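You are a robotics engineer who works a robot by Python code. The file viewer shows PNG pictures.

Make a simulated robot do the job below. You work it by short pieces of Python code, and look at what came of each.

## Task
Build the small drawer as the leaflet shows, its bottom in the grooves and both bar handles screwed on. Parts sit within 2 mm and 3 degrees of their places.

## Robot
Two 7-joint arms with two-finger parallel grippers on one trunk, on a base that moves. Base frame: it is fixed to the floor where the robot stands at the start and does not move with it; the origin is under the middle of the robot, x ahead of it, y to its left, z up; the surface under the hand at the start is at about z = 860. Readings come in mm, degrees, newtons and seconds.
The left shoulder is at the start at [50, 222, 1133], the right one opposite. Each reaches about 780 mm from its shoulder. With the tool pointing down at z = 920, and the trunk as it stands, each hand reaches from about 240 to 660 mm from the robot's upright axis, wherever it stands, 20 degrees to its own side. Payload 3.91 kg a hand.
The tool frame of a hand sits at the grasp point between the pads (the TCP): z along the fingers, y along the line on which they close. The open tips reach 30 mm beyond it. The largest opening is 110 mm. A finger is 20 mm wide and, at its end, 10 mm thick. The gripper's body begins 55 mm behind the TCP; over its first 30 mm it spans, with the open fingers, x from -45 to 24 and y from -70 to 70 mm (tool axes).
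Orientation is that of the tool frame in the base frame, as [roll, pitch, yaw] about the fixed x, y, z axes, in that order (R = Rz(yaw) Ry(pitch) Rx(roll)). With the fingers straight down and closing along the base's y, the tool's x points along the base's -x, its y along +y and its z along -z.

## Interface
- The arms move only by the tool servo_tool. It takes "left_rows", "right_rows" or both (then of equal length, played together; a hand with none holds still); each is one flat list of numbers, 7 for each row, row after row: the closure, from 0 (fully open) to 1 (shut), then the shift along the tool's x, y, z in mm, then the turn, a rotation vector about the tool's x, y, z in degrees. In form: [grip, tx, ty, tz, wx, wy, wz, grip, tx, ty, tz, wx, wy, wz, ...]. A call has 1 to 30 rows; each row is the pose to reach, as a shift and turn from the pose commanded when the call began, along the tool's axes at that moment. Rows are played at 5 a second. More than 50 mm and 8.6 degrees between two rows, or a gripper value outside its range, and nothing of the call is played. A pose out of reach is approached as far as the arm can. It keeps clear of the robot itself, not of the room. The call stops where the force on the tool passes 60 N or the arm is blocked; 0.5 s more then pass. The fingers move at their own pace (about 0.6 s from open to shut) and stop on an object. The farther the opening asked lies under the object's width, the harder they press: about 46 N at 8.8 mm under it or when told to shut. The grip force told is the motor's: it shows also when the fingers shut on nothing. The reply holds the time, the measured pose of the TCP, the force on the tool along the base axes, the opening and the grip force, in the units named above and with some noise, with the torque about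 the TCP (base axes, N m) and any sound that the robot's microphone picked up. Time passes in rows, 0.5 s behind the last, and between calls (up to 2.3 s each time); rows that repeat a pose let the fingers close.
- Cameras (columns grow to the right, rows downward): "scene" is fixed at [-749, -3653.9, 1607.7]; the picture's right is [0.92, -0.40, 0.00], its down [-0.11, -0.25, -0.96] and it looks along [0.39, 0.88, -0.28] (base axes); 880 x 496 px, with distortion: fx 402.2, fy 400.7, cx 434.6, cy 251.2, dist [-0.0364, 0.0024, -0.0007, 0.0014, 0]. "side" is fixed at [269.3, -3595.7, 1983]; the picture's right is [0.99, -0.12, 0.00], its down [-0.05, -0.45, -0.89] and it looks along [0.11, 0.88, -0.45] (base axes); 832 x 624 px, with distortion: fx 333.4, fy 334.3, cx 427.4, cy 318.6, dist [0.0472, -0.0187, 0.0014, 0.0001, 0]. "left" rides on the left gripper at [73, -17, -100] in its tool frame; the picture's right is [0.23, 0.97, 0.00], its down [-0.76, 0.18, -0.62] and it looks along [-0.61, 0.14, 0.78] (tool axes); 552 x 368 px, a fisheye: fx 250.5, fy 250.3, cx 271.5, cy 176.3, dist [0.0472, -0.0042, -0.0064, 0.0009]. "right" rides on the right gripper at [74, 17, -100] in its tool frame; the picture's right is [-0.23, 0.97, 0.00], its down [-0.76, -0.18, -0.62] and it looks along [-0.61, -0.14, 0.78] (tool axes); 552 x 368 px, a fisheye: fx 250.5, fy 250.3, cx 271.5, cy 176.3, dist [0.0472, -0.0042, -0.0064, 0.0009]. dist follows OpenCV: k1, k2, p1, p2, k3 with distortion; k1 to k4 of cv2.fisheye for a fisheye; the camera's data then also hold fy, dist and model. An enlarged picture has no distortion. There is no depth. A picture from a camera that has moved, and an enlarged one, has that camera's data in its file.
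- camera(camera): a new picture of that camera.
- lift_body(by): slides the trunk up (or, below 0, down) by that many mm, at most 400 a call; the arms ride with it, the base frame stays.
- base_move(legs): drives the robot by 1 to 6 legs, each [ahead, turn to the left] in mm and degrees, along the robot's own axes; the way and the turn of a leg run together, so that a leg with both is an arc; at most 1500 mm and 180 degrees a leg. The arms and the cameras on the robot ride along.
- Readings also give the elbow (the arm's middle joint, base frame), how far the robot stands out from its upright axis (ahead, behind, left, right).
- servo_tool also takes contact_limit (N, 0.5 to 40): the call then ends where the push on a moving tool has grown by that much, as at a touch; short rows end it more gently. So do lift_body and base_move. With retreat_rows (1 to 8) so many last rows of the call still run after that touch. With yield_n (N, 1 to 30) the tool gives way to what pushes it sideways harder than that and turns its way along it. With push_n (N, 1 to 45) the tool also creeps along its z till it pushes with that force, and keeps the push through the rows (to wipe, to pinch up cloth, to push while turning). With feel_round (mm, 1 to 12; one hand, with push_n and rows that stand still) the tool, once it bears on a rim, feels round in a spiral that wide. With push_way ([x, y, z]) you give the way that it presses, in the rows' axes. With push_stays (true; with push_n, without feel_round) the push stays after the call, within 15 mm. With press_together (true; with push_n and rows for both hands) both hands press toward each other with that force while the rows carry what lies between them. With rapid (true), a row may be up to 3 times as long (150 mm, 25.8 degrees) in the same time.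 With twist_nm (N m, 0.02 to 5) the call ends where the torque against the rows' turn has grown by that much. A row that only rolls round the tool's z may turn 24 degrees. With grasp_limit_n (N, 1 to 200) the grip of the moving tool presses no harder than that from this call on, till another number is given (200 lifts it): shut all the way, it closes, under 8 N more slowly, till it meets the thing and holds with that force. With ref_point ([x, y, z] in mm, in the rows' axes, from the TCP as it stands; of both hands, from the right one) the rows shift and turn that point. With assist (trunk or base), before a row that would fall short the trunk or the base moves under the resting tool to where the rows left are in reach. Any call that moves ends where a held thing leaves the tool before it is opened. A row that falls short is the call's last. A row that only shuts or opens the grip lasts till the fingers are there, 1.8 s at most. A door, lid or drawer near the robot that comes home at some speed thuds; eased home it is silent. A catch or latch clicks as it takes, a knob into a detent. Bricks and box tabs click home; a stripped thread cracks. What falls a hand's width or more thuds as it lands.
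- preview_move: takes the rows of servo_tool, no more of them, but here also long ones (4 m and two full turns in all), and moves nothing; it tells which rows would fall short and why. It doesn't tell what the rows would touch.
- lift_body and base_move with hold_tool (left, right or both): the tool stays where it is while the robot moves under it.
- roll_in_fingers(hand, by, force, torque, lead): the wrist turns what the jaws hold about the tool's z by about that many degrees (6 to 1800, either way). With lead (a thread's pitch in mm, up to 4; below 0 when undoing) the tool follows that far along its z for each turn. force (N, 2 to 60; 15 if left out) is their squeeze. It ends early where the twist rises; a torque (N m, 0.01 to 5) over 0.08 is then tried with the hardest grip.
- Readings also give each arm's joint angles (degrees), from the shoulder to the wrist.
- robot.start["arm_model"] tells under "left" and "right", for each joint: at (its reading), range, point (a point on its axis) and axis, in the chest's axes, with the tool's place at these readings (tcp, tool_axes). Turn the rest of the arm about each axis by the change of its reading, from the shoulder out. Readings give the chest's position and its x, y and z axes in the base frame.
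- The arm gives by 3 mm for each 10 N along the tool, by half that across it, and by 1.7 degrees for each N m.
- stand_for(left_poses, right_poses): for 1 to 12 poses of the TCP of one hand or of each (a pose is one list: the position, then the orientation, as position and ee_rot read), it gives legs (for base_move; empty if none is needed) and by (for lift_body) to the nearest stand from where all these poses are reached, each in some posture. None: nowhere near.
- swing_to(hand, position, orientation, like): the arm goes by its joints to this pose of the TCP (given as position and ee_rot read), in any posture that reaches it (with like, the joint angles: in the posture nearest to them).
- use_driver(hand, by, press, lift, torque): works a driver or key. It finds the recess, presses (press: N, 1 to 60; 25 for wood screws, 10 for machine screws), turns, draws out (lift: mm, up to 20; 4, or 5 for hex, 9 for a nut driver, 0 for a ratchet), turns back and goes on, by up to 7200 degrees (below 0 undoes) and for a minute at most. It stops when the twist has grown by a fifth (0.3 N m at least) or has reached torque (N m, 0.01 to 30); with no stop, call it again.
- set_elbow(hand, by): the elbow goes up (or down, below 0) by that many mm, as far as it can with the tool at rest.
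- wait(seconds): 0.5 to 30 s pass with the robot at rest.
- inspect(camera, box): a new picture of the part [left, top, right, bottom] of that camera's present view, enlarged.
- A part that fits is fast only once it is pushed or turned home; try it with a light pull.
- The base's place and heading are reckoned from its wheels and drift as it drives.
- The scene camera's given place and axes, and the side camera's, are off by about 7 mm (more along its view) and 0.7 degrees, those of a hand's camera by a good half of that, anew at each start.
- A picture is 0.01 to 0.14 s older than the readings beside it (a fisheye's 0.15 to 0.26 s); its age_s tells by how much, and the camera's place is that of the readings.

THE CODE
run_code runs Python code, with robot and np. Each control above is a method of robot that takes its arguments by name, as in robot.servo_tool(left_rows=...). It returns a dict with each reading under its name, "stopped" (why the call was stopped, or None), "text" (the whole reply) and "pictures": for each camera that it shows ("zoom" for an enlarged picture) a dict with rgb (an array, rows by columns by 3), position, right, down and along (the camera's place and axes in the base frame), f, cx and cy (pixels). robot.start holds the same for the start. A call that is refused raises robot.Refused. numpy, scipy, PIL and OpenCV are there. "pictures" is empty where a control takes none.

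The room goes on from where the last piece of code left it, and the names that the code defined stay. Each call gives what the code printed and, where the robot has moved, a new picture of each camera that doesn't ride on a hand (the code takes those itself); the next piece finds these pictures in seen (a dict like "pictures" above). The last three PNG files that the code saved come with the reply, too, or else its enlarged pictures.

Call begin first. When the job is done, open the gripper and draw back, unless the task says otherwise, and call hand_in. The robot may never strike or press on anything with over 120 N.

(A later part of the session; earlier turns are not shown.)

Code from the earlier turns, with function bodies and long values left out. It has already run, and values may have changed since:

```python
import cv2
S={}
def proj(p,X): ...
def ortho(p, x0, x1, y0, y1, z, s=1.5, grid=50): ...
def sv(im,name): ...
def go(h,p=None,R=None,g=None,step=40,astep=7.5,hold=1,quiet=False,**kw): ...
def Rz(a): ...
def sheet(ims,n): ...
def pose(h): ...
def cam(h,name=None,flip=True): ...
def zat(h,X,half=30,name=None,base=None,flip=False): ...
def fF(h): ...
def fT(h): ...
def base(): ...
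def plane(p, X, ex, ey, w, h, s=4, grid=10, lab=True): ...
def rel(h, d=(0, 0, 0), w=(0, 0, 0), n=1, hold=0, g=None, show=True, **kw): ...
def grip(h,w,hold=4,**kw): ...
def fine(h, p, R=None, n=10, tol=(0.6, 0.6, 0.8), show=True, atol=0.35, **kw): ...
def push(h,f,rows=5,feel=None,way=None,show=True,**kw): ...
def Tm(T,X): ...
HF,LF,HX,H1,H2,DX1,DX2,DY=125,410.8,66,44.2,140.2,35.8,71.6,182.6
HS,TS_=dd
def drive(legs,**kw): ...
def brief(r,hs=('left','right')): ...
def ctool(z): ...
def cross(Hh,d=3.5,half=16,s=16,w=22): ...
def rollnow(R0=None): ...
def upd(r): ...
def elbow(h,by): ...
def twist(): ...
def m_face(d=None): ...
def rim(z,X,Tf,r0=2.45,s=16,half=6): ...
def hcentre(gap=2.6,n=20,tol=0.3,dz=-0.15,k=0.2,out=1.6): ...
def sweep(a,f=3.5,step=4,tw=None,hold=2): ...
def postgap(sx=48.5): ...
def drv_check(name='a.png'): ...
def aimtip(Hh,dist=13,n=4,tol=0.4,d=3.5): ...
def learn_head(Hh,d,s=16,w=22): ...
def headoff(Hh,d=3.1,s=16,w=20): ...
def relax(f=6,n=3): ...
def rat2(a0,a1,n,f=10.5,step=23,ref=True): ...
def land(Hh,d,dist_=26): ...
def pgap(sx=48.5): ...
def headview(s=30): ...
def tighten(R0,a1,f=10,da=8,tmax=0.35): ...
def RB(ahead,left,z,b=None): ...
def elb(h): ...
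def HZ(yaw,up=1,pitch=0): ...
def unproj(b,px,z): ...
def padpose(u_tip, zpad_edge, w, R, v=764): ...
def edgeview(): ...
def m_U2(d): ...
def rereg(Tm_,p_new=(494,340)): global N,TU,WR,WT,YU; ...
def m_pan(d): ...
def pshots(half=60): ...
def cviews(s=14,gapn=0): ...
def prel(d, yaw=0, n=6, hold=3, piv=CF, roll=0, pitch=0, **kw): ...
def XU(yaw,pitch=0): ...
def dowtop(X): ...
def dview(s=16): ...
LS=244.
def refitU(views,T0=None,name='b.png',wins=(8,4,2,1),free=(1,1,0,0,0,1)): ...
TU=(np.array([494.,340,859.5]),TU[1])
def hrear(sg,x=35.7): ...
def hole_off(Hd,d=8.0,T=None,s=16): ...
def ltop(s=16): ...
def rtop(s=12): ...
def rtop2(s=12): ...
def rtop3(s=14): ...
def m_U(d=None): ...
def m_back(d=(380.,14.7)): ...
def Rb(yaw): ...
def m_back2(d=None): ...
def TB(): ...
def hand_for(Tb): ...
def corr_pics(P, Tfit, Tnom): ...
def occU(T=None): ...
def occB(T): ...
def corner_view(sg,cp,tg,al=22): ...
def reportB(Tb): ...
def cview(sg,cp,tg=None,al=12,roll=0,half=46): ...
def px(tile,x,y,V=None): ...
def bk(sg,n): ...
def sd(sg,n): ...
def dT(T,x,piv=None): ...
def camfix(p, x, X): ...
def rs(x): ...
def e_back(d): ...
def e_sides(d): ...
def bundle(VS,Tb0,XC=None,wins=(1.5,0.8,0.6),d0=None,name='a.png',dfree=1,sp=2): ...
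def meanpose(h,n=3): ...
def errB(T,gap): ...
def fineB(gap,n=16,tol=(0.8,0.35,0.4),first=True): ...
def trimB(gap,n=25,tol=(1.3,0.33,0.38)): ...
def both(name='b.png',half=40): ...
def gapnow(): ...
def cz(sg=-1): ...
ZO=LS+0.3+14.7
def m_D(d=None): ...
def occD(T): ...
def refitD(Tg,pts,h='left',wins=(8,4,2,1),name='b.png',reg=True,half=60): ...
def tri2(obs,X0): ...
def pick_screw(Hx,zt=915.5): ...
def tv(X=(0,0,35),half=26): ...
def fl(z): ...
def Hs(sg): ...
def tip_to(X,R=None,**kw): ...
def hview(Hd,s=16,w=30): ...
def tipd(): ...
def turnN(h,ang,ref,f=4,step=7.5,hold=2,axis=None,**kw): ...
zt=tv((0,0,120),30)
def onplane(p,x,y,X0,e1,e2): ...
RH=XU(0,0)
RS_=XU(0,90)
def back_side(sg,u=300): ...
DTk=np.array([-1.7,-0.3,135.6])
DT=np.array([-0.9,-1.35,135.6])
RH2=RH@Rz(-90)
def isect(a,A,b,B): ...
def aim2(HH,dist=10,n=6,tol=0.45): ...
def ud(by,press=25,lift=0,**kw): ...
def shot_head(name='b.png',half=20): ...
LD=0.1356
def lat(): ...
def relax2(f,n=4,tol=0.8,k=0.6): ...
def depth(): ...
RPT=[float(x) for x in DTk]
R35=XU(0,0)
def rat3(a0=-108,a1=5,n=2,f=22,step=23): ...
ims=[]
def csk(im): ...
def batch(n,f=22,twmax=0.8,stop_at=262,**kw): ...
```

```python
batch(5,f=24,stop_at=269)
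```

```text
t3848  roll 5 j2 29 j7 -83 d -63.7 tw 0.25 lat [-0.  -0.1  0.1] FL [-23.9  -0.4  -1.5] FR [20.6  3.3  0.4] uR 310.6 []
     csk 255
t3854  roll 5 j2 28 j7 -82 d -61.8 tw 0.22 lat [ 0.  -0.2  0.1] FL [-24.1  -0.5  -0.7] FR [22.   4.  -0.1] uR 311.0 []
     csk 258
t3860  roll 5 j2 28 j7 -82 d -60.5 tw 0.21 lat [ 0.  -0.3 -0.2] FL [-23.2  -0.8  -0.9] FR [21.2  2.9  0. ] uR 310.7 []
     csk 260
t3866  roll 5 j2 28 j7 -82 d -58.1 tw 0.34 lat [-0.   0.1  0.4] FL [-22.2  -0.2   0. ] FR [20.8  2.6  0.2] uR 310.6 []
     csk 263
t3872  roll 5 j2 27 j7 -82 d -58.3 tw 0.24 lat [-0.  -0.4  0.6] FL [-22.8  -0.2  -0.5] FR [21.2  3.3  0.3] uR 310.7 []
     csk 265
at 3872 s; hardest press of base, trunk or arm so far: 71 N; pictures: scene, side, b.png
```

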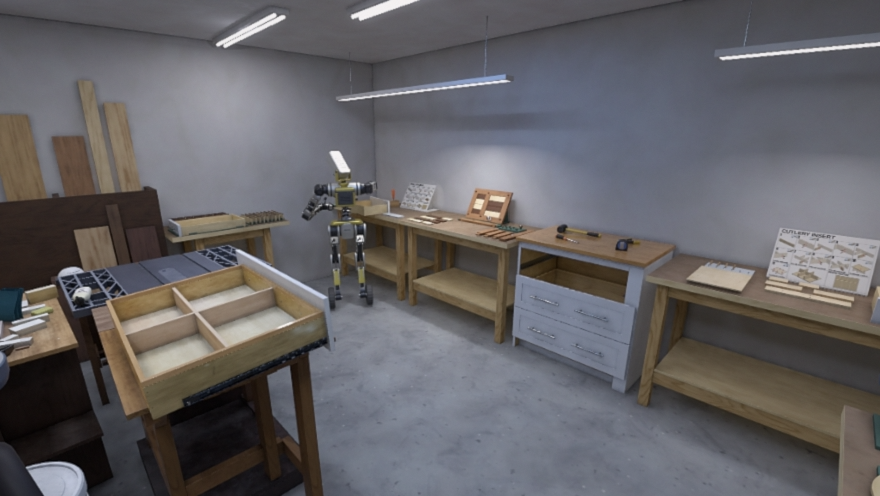

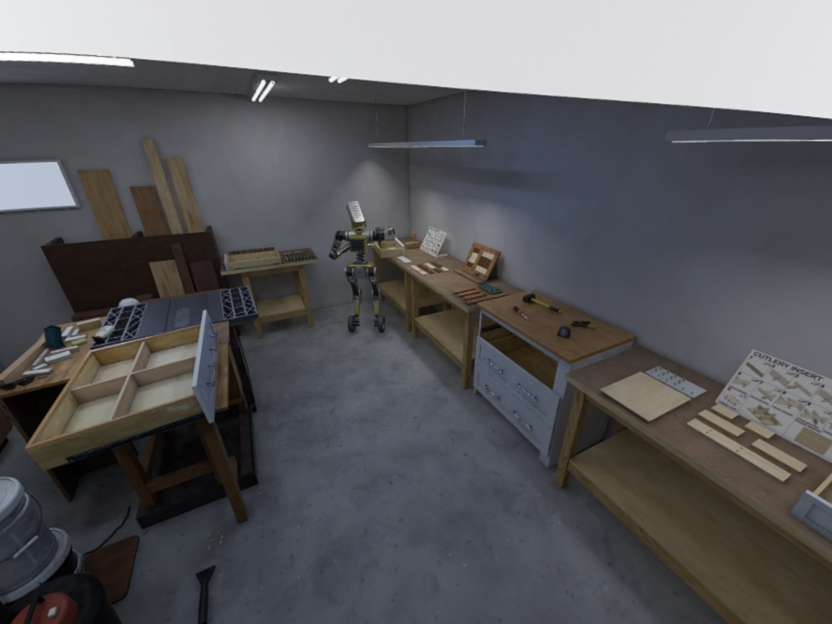

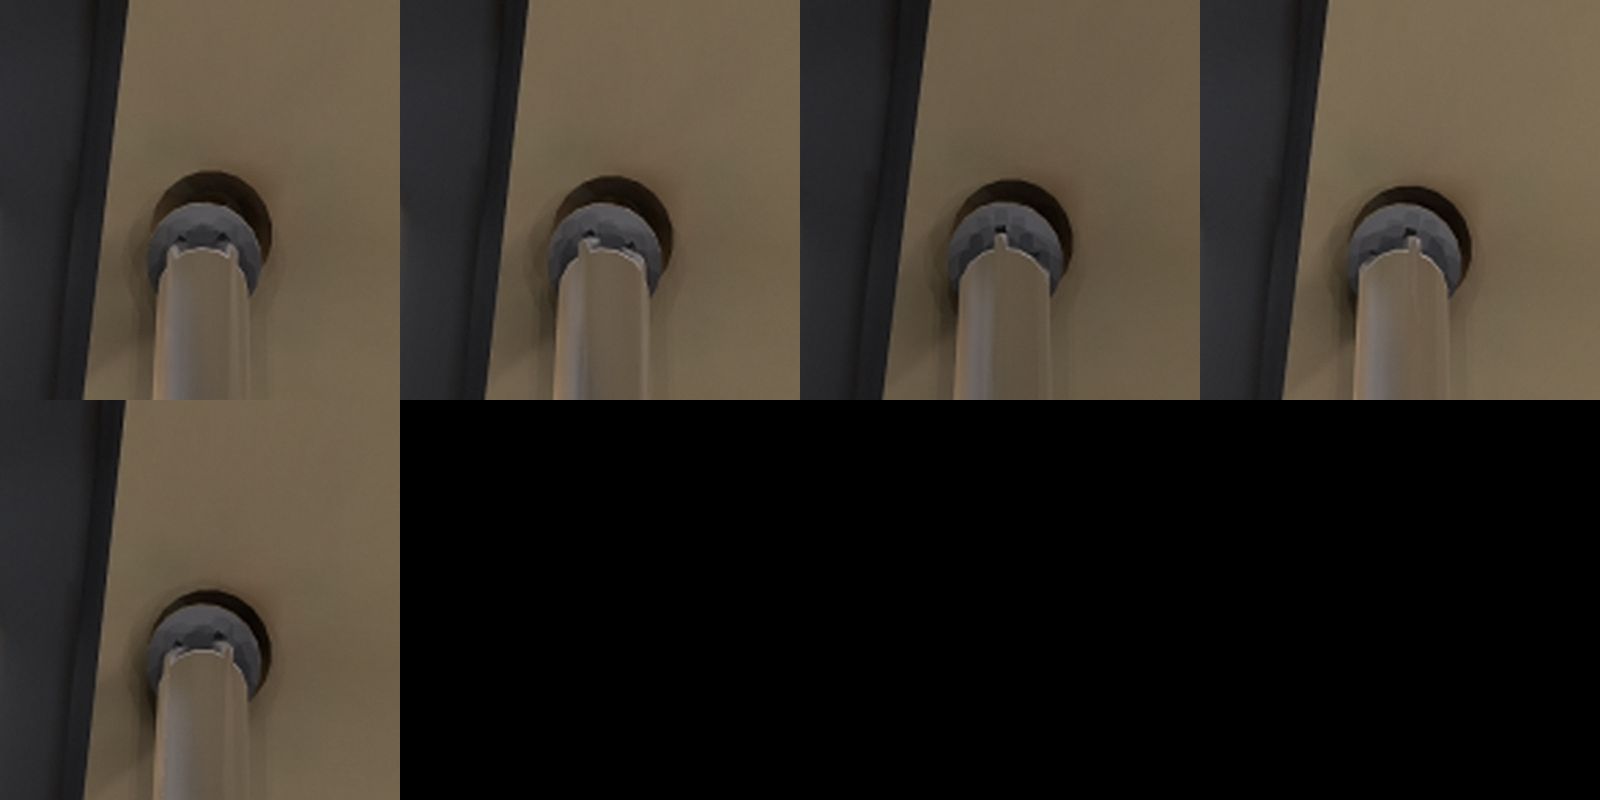

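```python
def backstroke(a0=-105,f=24):
    c=rollnow(R35); k=int(np.ceil(abs(a0-c)/20)); rows=[]
    for i in list(range(1,k+1))+[k]: rows+=[1.,0,0,0,0,0,float((a0-c)*i/k)]
    return upd(robot.servo_tool(left_rows=rows,push_n=float(f),ref_point=RPT))
def tight2(a1=5,f=26,tmax=0.72,da=18,tslow=0.45):
    out=[]
    while rollnow(R35)<a1-2:
        d=min(da if (not out or out[-1][1]<tslow) else 7,a1-rollnow(R35)+1)
        r=upd(robot.servo_tool(left_rows=[1.,0,0,0,0,0,d/2.]+[1.,0,0,0,0,0,float(d)]*2,push_n=float(f),ref_point=RPT))
        out.append((round(rollnow(R35)),float(round(twist(),2)))); pk=max(o[1] for o in out)
        snd=[x for x in r['text'].split('\n') if 'sound' in x or 'hear' in x]
        if r['stopped'] or snd or out[-1][1]>=tmax or (pk>0.5 and out[-1][1]<pk-0.2): print(out,r['stopped'],snd,'d %.1f'%depth()); return True
    print(out,'d %.1f'%depth(),'lat',lat().round(1)); return False
ims=[]
for i in range(4):
    backstroke(); done=tight2(); ims.append(shot_head(None)[150:400,150:400])
    if done: break
sv(sheet([cv2.resize(np.ascontiguousarray(x),(400,400),interpolation=cv2.INTER_CUBIC) for x in ims],min(4,len(ims))),'b.png')
```

```text
[(-88, 0.36), (-69, 0.15), (-51, 0.38), (-33, 0.4), (-15, 0.28), (2, 0.41), (6, 0.41)] d -55.6 lat [-0.  -0.9  0.7]
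[(-87, 0.28), (-69, 0.37), (-51, 0.36), (-33, 0.33), (-15, 0.38), (3, 0.4), (6, 0.43)] d -54.8 lat [-0.   0.   0.8]
[(-87, 0.2), (-69, 0.42), (-51, 0.4), (-33, 0.4), (-15, 0.42), (3, 0.42)] d -53.8 lat [-0.   0.1  0.4]
[(-87, 0.3), (-69, 0.42), (-51, 0.42), (-33, 0.41), (-15, 0.4), (3, 0.19)] d -53.7 lat [-0.  -0.9  1.2]
at 3903 s; hardest press of base, trunk or arm so far: 71 N; pictures: scene, side, b.png
```

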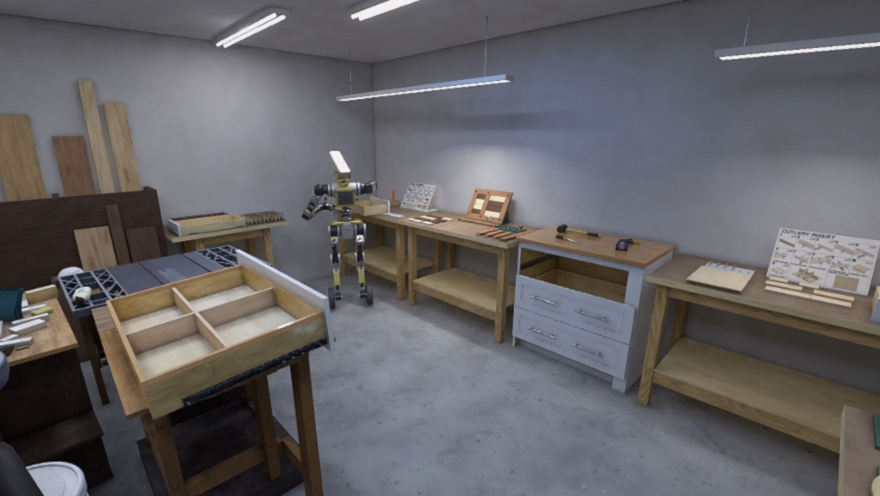

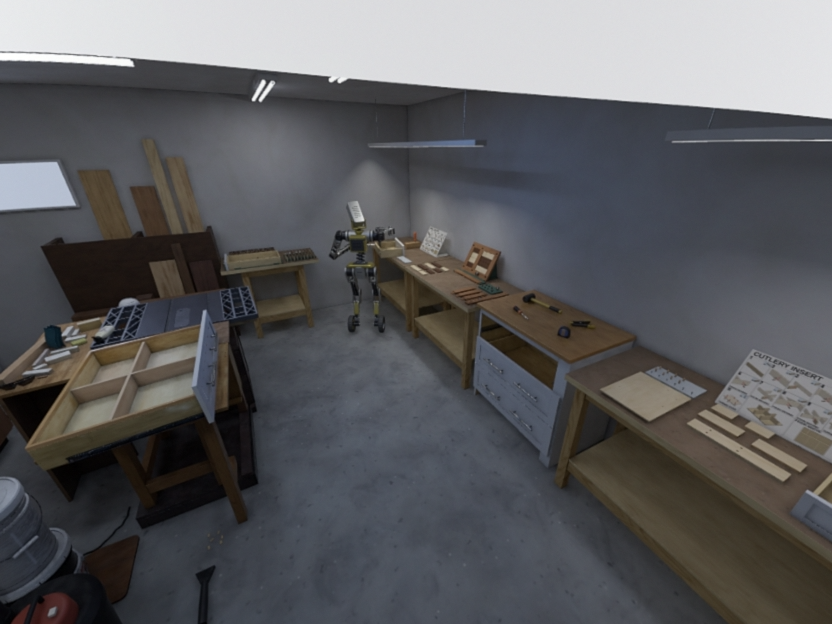

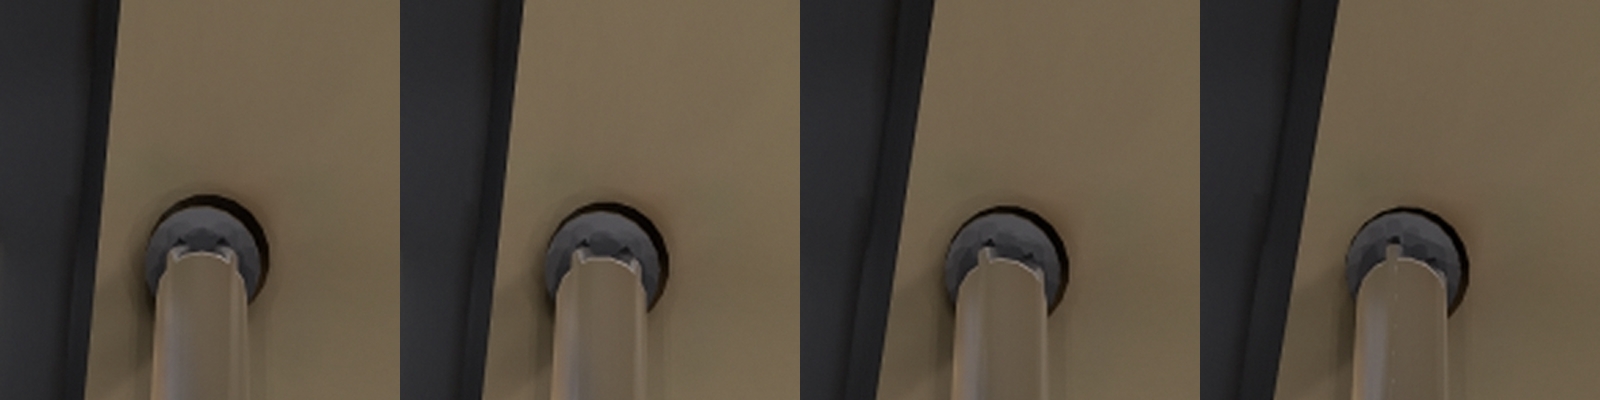

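```python
ims=[]
for i in range(3):
    backstroke(); done=tight2(da=15,tslow=0.48,tmax=0.78); ims.append(shot_head(None)[150:400,150:400])
    if done: break
sv(sheet([cv2.resize(np.ascontiguousarray(x),(400,400),interpolation=cv2.INTER_CUBIC) for x in ims],min(4,len(ims))),'b.png'); brief({**S,'text':'','stopped':None})
```

```text
[(-90, 0.4), (-75, 0.36), (-60, 0.44), (-45, 0.37), (-30, 0.46), (-15, 0.45), (0, 0.47), (6, 0.42)] d -52.6 lat [-0.  -0.3  0.7]
[(-90, 0.43), (-75, 0.52), (-68, 0.52), (-61, 0.51), (-54, 0.54), (-47, 0.44), (-32, 0.53), (-25, 0.53), (-18, 0.54), (-11, 0.56), (-4, 0.63), (3, 0.63), (6, 0.74)] d -53.7 lat [-0.  -0.1  1.1]
[(-90, 0.86)] None [] d -53.8
t=3929 stop=None | l p=[123.4 526.9 926.5] z=[1.    0.003 0.007] x=[-0.  1. -0.] F=[-24.2  -0.7  -0.5] T=[-0.86 -0.07 -0.05] w=26.7 g=46 | r p=[312.8 521.8 915. ] z=[ 0.012 -0.    -1.   ] x=[ 1.   -0.03  0.01] F=[23.   2.6 -0.2] T=[ 0.04  0.08 -0.49] w=14.6 g=46
at 3929 s; hardest press of base, trunk or arm so far: 71 N; pictures: scene, side, b.png
```

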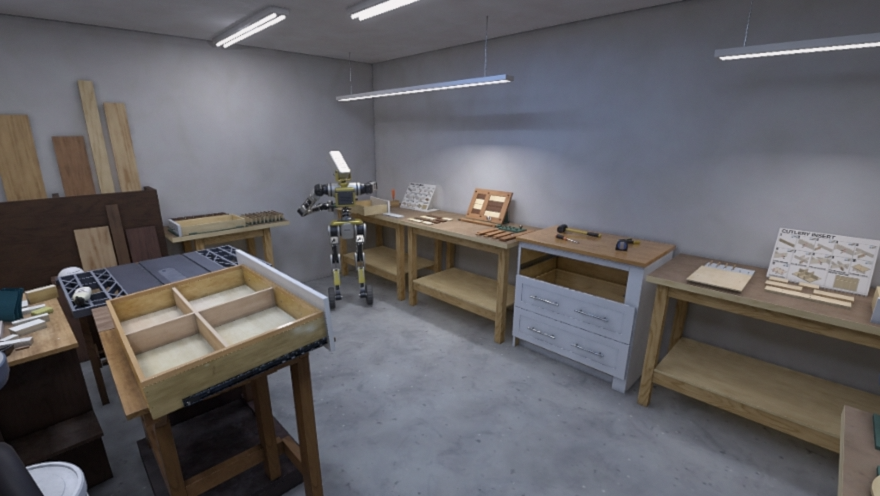

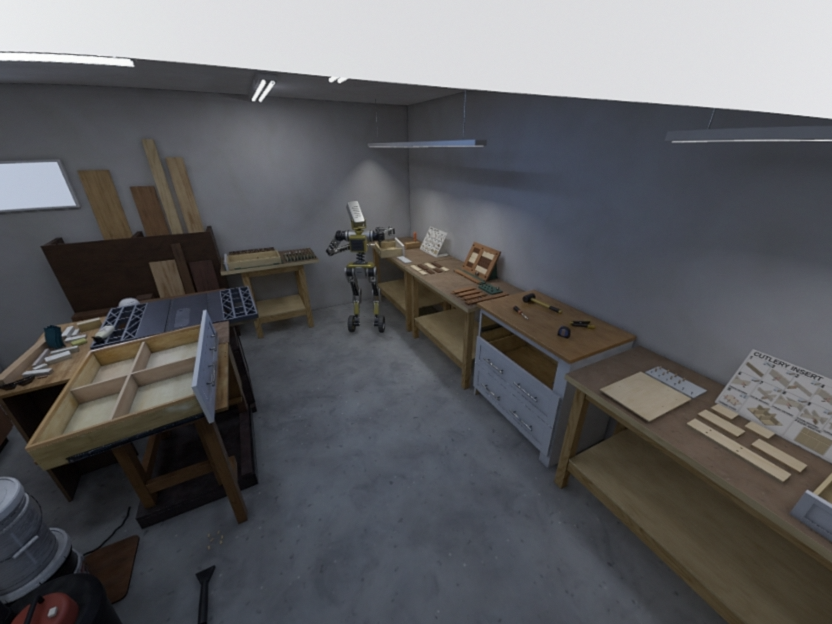

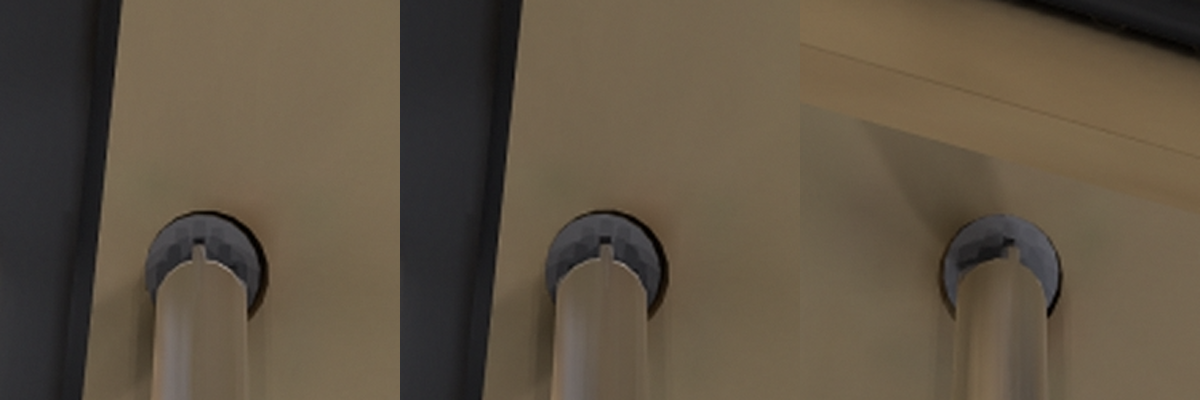

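```python
r=upd(robot.servo_tool(left_rows=[1.,0,0,0,0,0,3.]+[1.,0,0,0,0,0,6.]*3,push_n=26.,ref_point=RPT)); brief(r,('left',)); print(twist())
r=upd(robot.servo_tool(left_rows=[1.,0,0,0,0,0,-4.]+[1.,0,0,0,0,0,-8.]*3,push_n=22.,ref_point=RPT)); print(twist())
for f in(12,3): push('left',f,rows=8,show=False); relax2(f,n=2,tol=1.2)
r=rel('left',(-30,0,0),n=8,hold=3); brief(r)
b=cam('left'); z=zat('left',Tm(ctool(b),DT)+[28,0,0],14,base=b); sv(np.ascontiguousarray(z['rgb']),'b.png')
```

```text
t=3930 stop=None | l p=[123.5 526.6 926.3] z=[1.    0.004 0.01 ] x=[-0.    1.    0.09] F=[-26.6  -0.   -0.9] T=[-0.78 -0.1  -0.06] w=26.8 g=46
   hardest press of base, trunk or arm so far: 71 N
0.7827572431063785
0.03111464700092318
  lat [ 0.   0.1 -0.9] FL [-12.4   0.6  -1.4] FR [15.4 -0.9 -0.3] d -52.6
  lat [ 0.  -0.2 -1.5] FL [-4.   0.4 -2.4] FR [ 7.7 -4.3 -0.2] d -52.2
  lat [ 0.   0.1 -0.9] FL [-3.6 -0.5 -1.6] FR [ 6.1 -3.5 -0.1] d -52.1
t=3938 stop=None | l p=[ 87.9 522.7 927.5] z=[1.    0.002 0.01 ] x=[-0.    1.   -0.01] F=[ 0.1  0.2 -1.5] T=[-0.01  0.    0.01] w=26.7 g=46
   hardest press of base, trunk or arm so far: 71 N
t=3938 stop=None | l p=[ 87.9 522.7 927.5] z=[1.    0.002 0.01 ] x=[-0.    1.   -0.01] F=[ 0.1  0.2 -1.5] T=[-0.01  0.    0.01] w=26.7 g=46 | r p=[301.9 521.  915. ] z=[ 0.01   0.002 -1.   ] x=[ 1.   -0.01  0.01] F=[ 3.5 -4.5  0.7] T=[ 0.17 -0.33 -0.22] w=14.6 g=46
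   hardest press of base, trunk or arm so far: 71 N
at 3938 s; hardest press of base, trunk or arm so far: 71 N; pictures: scene, side, b.png
```

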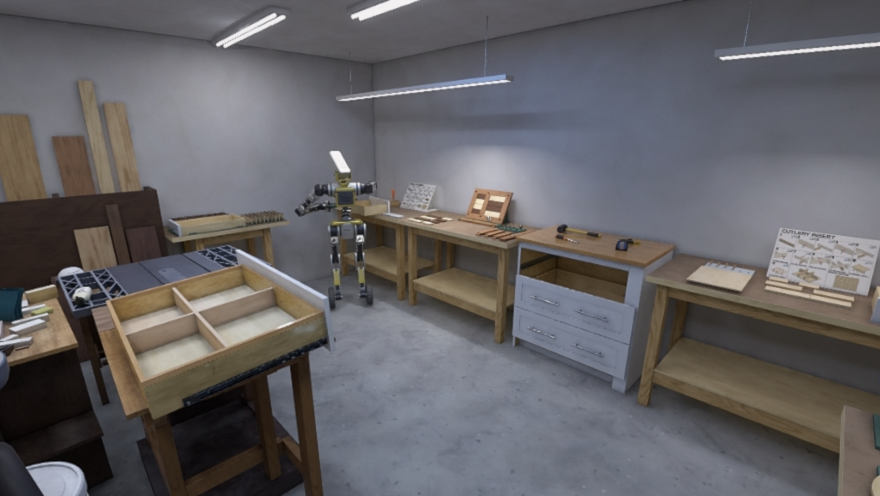

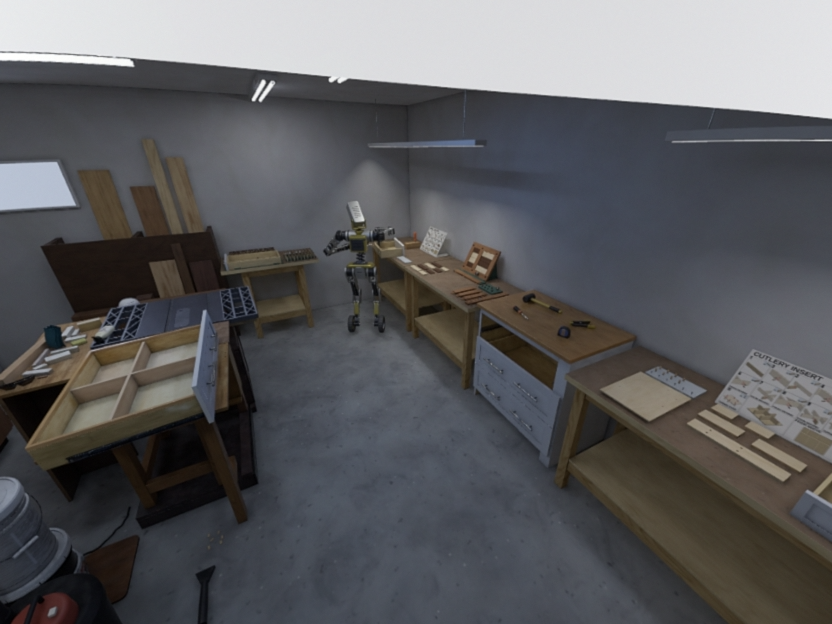

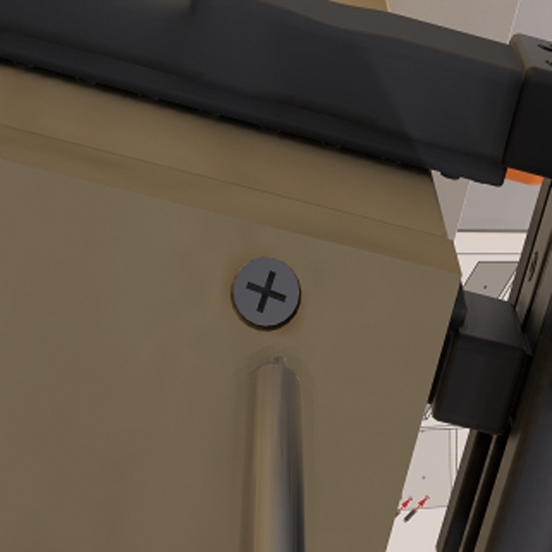

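```python
grip('right',36); p,R=pose('right'); go('right',(p[0],p[1],1000),RS_,step=20,quiet=True)
go('right',RB(450,-200,1100),XU(0,90),step=35,quiet=True)
go('left',(30,520,1010),XU(0,0)@Rz(-45),step=25,quiet=True); print(S['left_joint angles'],elb('left'),S['stands out'])
b=base(); r=drive([[0,90-b[2]],[-365,0],[0,-22]])
go('right',(350,200,1070),XU(0,90),step=30,hold=3); pr=cam('right','a.png')
sv(ortho(pr,150,520,50,370,948.7,s=2,grid=20),'c.png')
```

```text
t=3940 stop=None | r p=[301.7 521.3 914.9] z=[ 0.01   0.002 -1.   ] x=[ 1.   -0.01  0.01] F=[0.3 0.8 0.3] T=[0.   0.02 0.02] w=35.8 g=0
   hardest press of base, trunk or arm so far: 71 N
[18.7, 51.1, -23.8, 109.9, -49.3, 39.0, -26.8] [-375.  331.  963.] [508.0, 293.0, 523.0, 477.0]
t=3949 stop=None | l p=[  37.2  158.3 1010.3] z=[ 1.    -0.013  0.002] x=[0.01 0.71 0.71] F=[-0.4 -0.5 -0.5] T=[-0.03  0.01 -0.01] w=26.7 g=46 | r p=[ 346.1   26.6 1098.2] z=[-0.005  0.002 -1.   ] x=[ 1.   -0.01 -0.01] F=[ 0.2  0.1 -0.2] T=[ 0.01 -0.02  0.04] w=35.8 g=0
   hardest press of base, trunk or arm so far: 71 N
base [ -10.85 -310.29   67.89] out [508.0, 293.0, 523.0, 476.0]
t=3951 stop=None | r p=[ 353.1  199.1 1068.7] z=[-0.002  0.005 -1.   ] x=[ 1. -0. -0.] F=[ 0.1 -0.2 -0.8] T=[0.03 0.01 0.01] w=35.8 g=0
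   hardest press of base, trunk or arm so far: 71 N
at 3951 s; hardest press of base, trunk or arm so far: 71 N; pictures: scene, side, a.png, c.png
```

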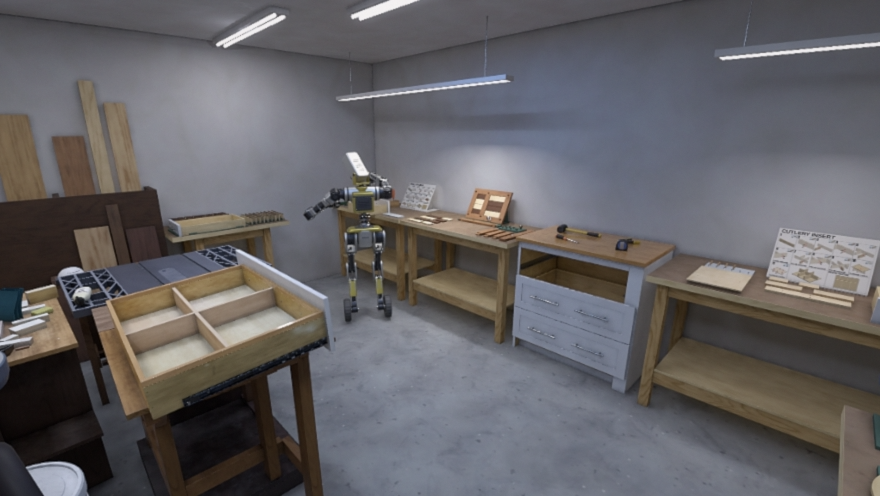

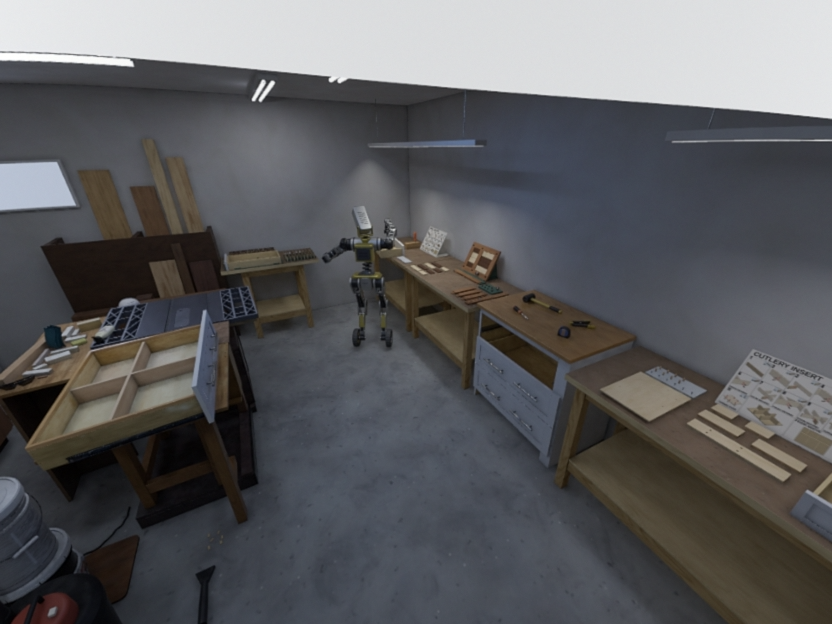

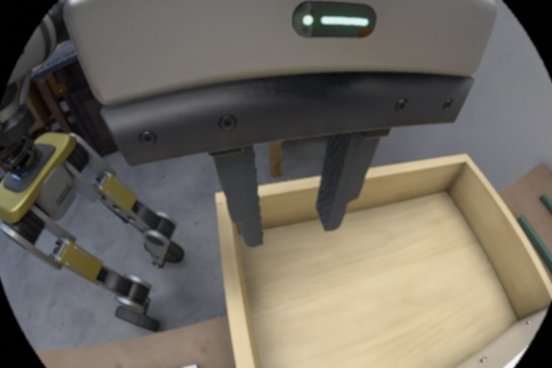

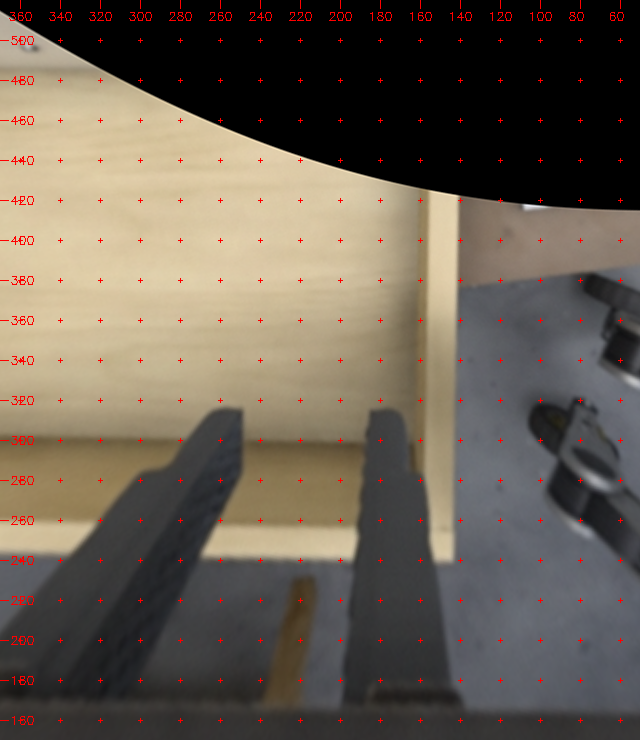

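```python
refitD((np.array([501.8,328.4,TU[0][2]]),Rz(-1)@TU[1]),[(HS,-DY,LS),(HS,-DY,110),(HS,0,LS),(HS,DY,LS-30)],h='right',wins=(5,3,1.5))
back_side(-1)
HH=Tm(TU,(68,-DY,ZO+18))
go('left',HH+[-45,0,0]-RH@DTk,RH,step=20,quiet=True)
fine('left',HH+[-22,0,0]-RH@DTk,RH,tol=(1.5,0.8,0.8),n=5); print(S['left_joint angles'],elb('left'),S["left joints allow a turn about the tool's z of"])
b=cam('left'); tl=ctool(b); z=zat('left',HH,18,base=b)
sv(sheet([plane(z,HH,(0,-1,0),(0,0,-1),24,24,23,2),np.ascontiguousarray(z['rgb'])],2),'a.png'); print(Tm(tl,DT)-HH,z['position']-HH)
```

```text
fit n=343 med=0.24 in0.4=66% dx [-0.17  0.41  0.  ] dw [ 0.    0.   -0.03] dims []
rereg yaw -1.03 TU [494.  340.  859.5] base [  -6.93 -308.2    68.91]
tries 3 t=3956 stop=None | r p=[300.  157.6 991.3] z=[-0.003 -0.    -1.   ] x=[ 1.  0. -0.] F=[0.1 0.6 0. ] T=[-0.01 -0.02  0.04] w=35.8 g=0
   hardest press of base, trunk or arm so far: 71 N
t=3960 stop=None | r p=[300.4 156.5 916. ] z=[ 0.007  0.002 -1.   ] x=[ 1.   -0.    0.01] F=[-0.3 -1.2 -0.6] T=[ 0.   -0.03 -0.02] w=35.8 g=0
   hardest press of base, trunk or arm so far: 71 N
tries 0 t=3960 stop=None | r p=[299.6 157.7 914.1] z=[-0.002 -0.002 -1.   ] x=[ 1. -0. -0.] F=[ 0.6 -0.3 -0.1] T=[ 0.01 -0.   -0.02] w=35.8 g=0
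   hardest press of base, trunk or arm so far: 71 N
t=3962 stop=None | r p=[299.5 157.8 914.1] z=[-0.002 -0.002 -1.   ] x=[ 1. -0. -0.] F=[-0.1  0.7 -0.4] T=[ 0.01 -0.   -0.03] w=17.9 g=0
   hardest press of base, trunk or arm so far: 71 N
t=3963 stop=None | r p=[299.4 157.5 914.1] z=[-0.  0. -1.] x=[1. 0. 0.] F=[-0.6  0.1  0.8] T=[0.05 0.03 0.04] w=14.8 g=45
   hardest press of base, trunk or arm so far: 71 N
tries 4 t=3970 stop=None | l p=[ 58.7 155.6 929.7] z=[ 1.    -0.001 -0.001] x=[ 0. -0.  1.] F=[-0.2 -0.1 -0.7] T=[0.   0.   0.01] w=26.7 g=46
   hardest press of base, trunk or arm so far: 71 N
[11.7, 35.2, -19.8, 100.4, -60.6, 47.1, -78.8] [-317.  -61.  907.] [100.0, -340.0]
[-21.36   0.15   0.82] [-251.96   13.56   71.57]
at 3970 s; hardest press of base, trunk or arm so far: 71 N; pictures: scene, side, b.png, a.png
```

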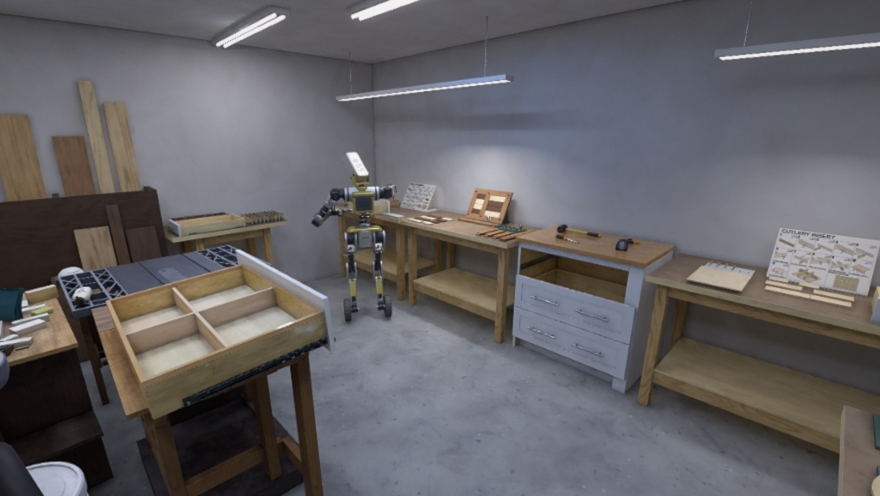

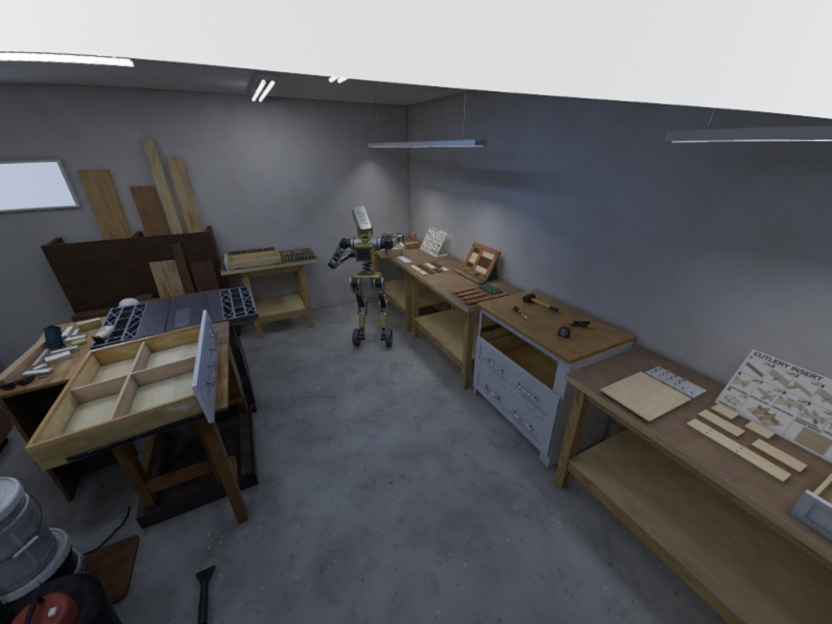

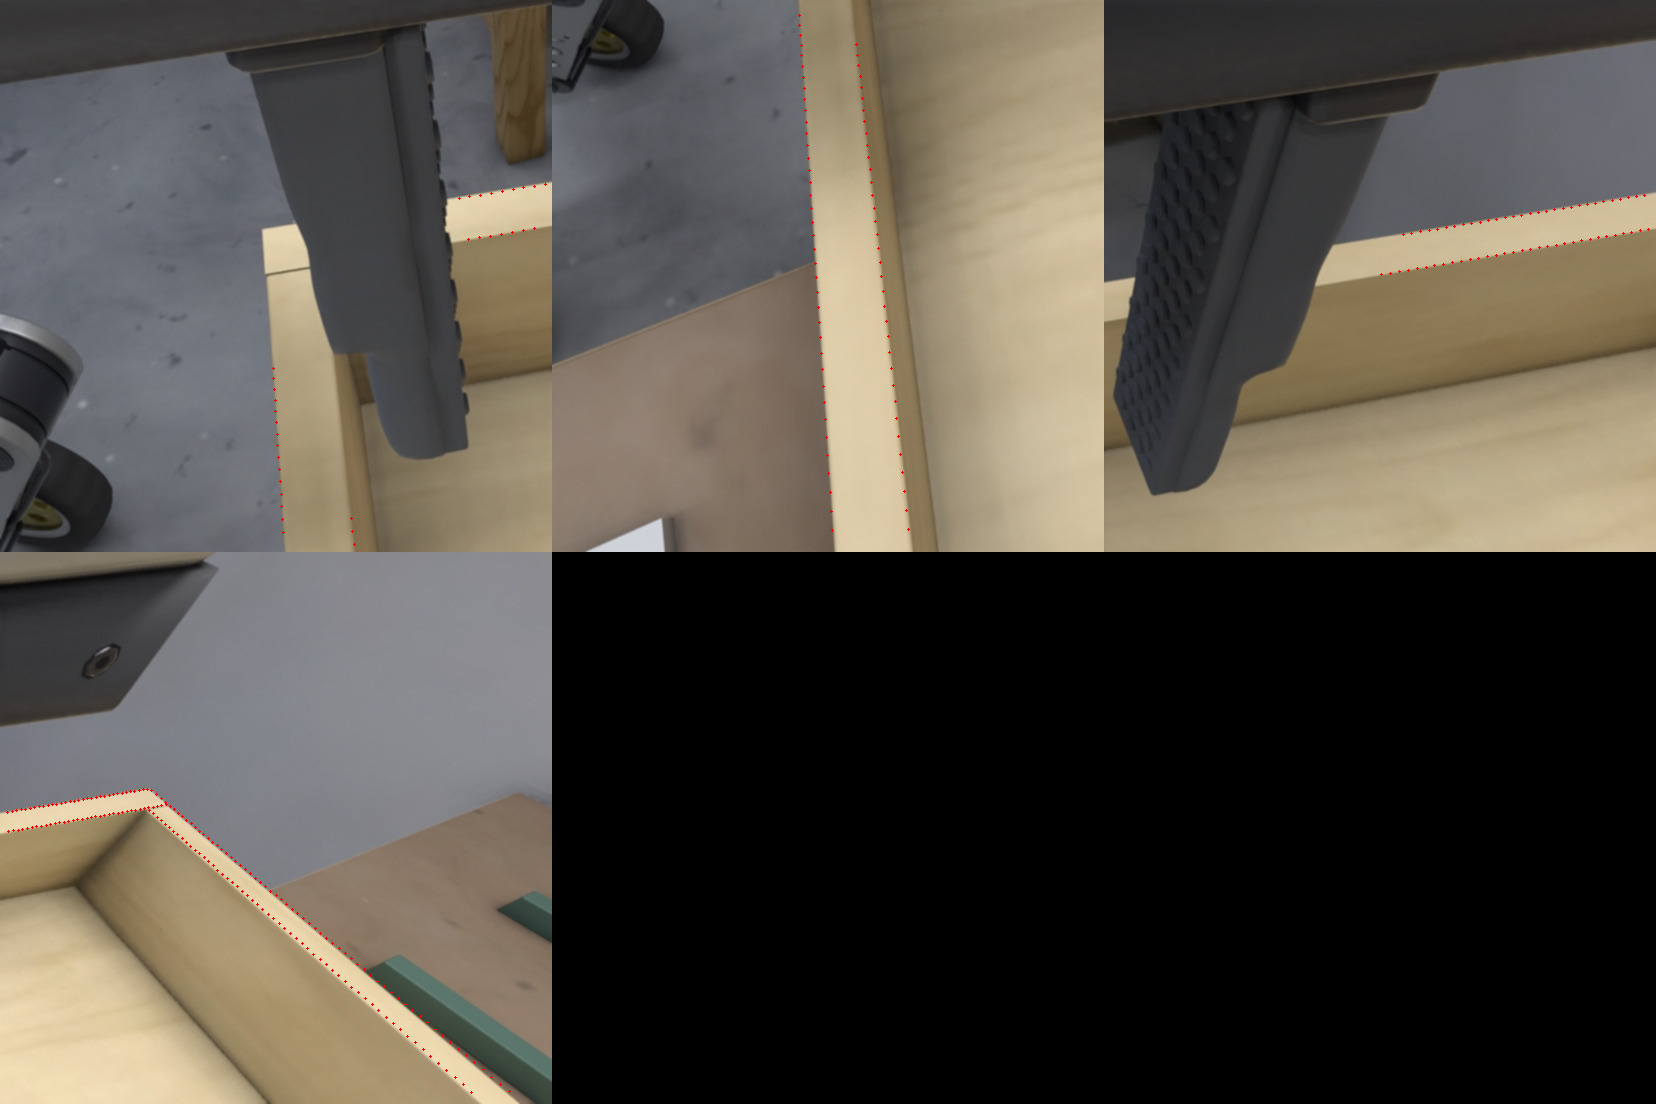

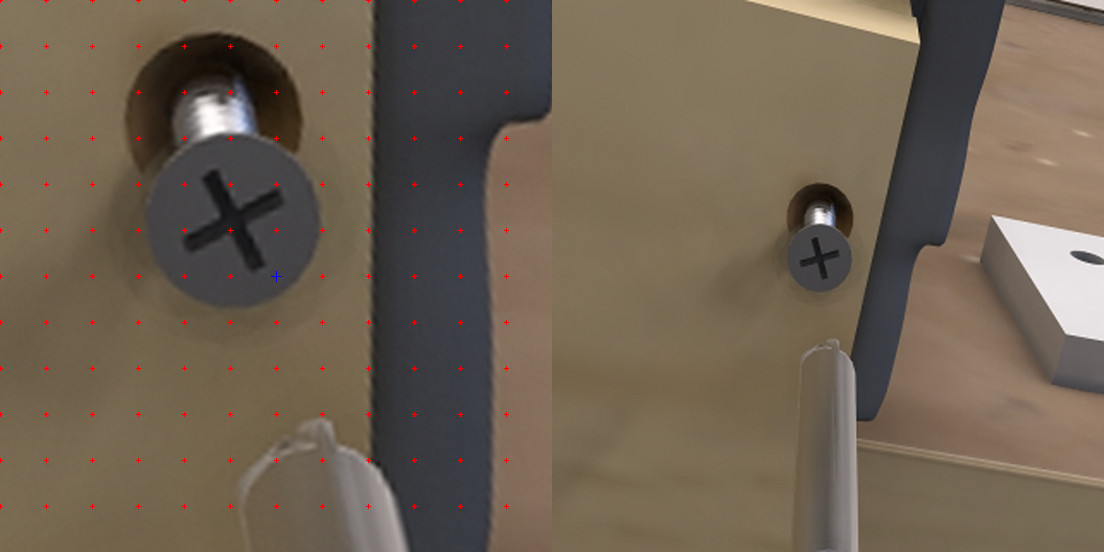

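```python
z=tv((0,0,90),45); tl=z['tl']
im=z['rgb'].copy()
def draw_drv(im,z,tl,tip,dirv=None):
    tip=np.array(tip,float); a=tip-np.array([-0.3,-1.3,-20]); a/=np.linalg.norm(a)
    for back,rr in((8.8,2.95),(83,10.8),(96,11.3)):
        for t in np.linspace(0,6.28,40):
            u,v=proj(z,Tm(tl,tip-a*back+[rr*np.cos(t),rr*np.sin(t),0]))[0]; cv2.circle(im,(int(round(u)),int(round(v))),1,(255,0,0),-1)
    return im
z0=zt; i0=draw_drv(z0['rgb'].copy(),z0,z0['tl'],DT); z1=tv((0,0,120),30); i1=draw_drv(z1['rgb'].copy(),z1,z1['tl'],DT)
sv(sheet([np.ascontiguousarray(i0[::-1,::-1]),np.ascontiguousarray(i1[::-1,::-1])],2),'b.png')
```

```text
at 3970 s; hardest press of base, trunk or arm so far: 71 N; pictures: b.png
```

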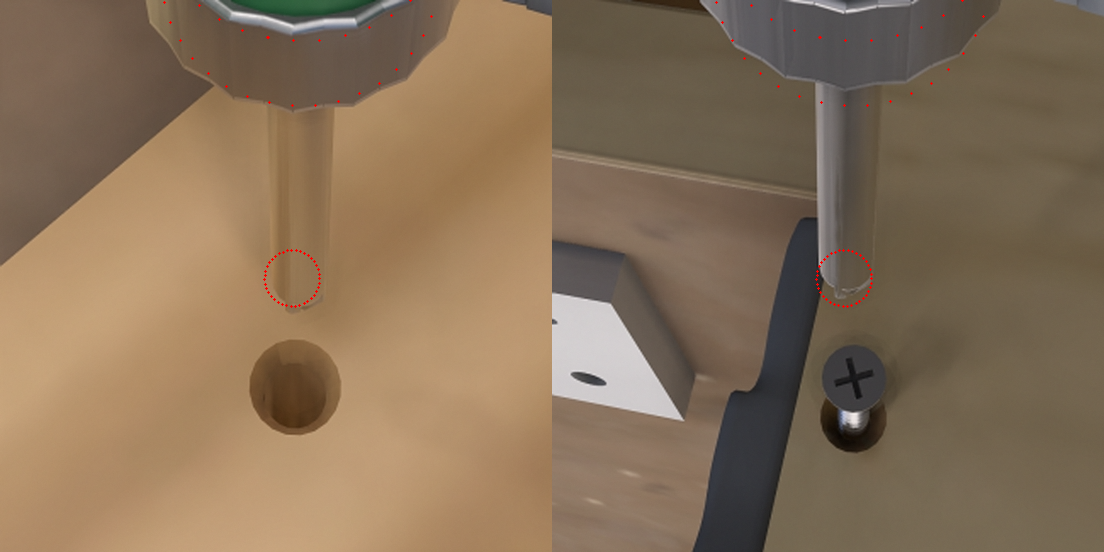

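```python
DT=np.array([-1.2,-1.45,131.5]); DTk=np.array([-1.9,-0.3,131.5]); RPT=[float(x) for x in DTk]; LD=0.1315
elbow('left',60)
e0=cross(HH,0); i0=cross.im; X0_c=cross.X; c0=cam('left')['position']
p,R=pose('left'); T0_=Tm((p,R),DTk)
go('left',T0_-RH2@DTk,RH2,hold=2,quiet=True); fine('left',T0_-RH2@DTk,RH2,tol=(1,0.6,0.6),n=6); print(S['left_joint angles'],S["left joints allow a turn about the tool's z of"])
e1=cross(HH,0); i1=cross.im; X1_c=cross.X; c1=cam('left')['position']
Hx,err=isect(c0,X0_c,c1,X1_c); print(Hx,err,HH)
HH=np.array([np.clip(Hx[0],216,221),Hx[1],Hx[2]])
e=aim2(HH,dist=12); sv(np.hstack([i0,i1,cross.im]),'b.png')
```

```text
t=3970 stop=None | l p=[ 59.1 155.7 929.6] z=[ 1.     0.004 -0.001] x=[ 0. -0.  1.] F=[-0.7  0.  -0.7] T=[-0.    0.03  0.  ] w=26.7 g=46
   hardest press of base, trunk or arm so far: 71 N
[22.7, 49.1, -41.2, 100.6, -34.3, 34.6, -95.8] [-348.0, -73.6, 956.4]
cross q=0.90 ang 60  head-tip [26.6   1.2   1.53]
tries 5 t=3979 stop=None | l p=[ 59.2 159.  927.4] z=[ 1.    -0.005 -0.003] x=[0. 1. 0.] F=[ 0.6  0.1 -1.6] T=[-0.03  0.06  0.02] w=26.7 g=46
   hardest press of base, trunk or arm so far: 71 N
[37.0, 55.3, -62.1, 99.5, -9.0, 31.1, -25.1] [190.0, -250.0]
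cross q=0.86 ang 65  head-tip [24.62  1.89  0.65]
[229.03 157.55 926.58] 0.5175230407118244 [217.  157.4 927.5]
cross q=0.88 ang 65  head-tip [28.62  0.79  0.86]
cross q=0.88 ang 60  head-tip [13.11 -0.27 -0.28]
at 3980 s; hardest press of base, trunk or arm so far: 71 N; pictures: scene, side, b.png
```

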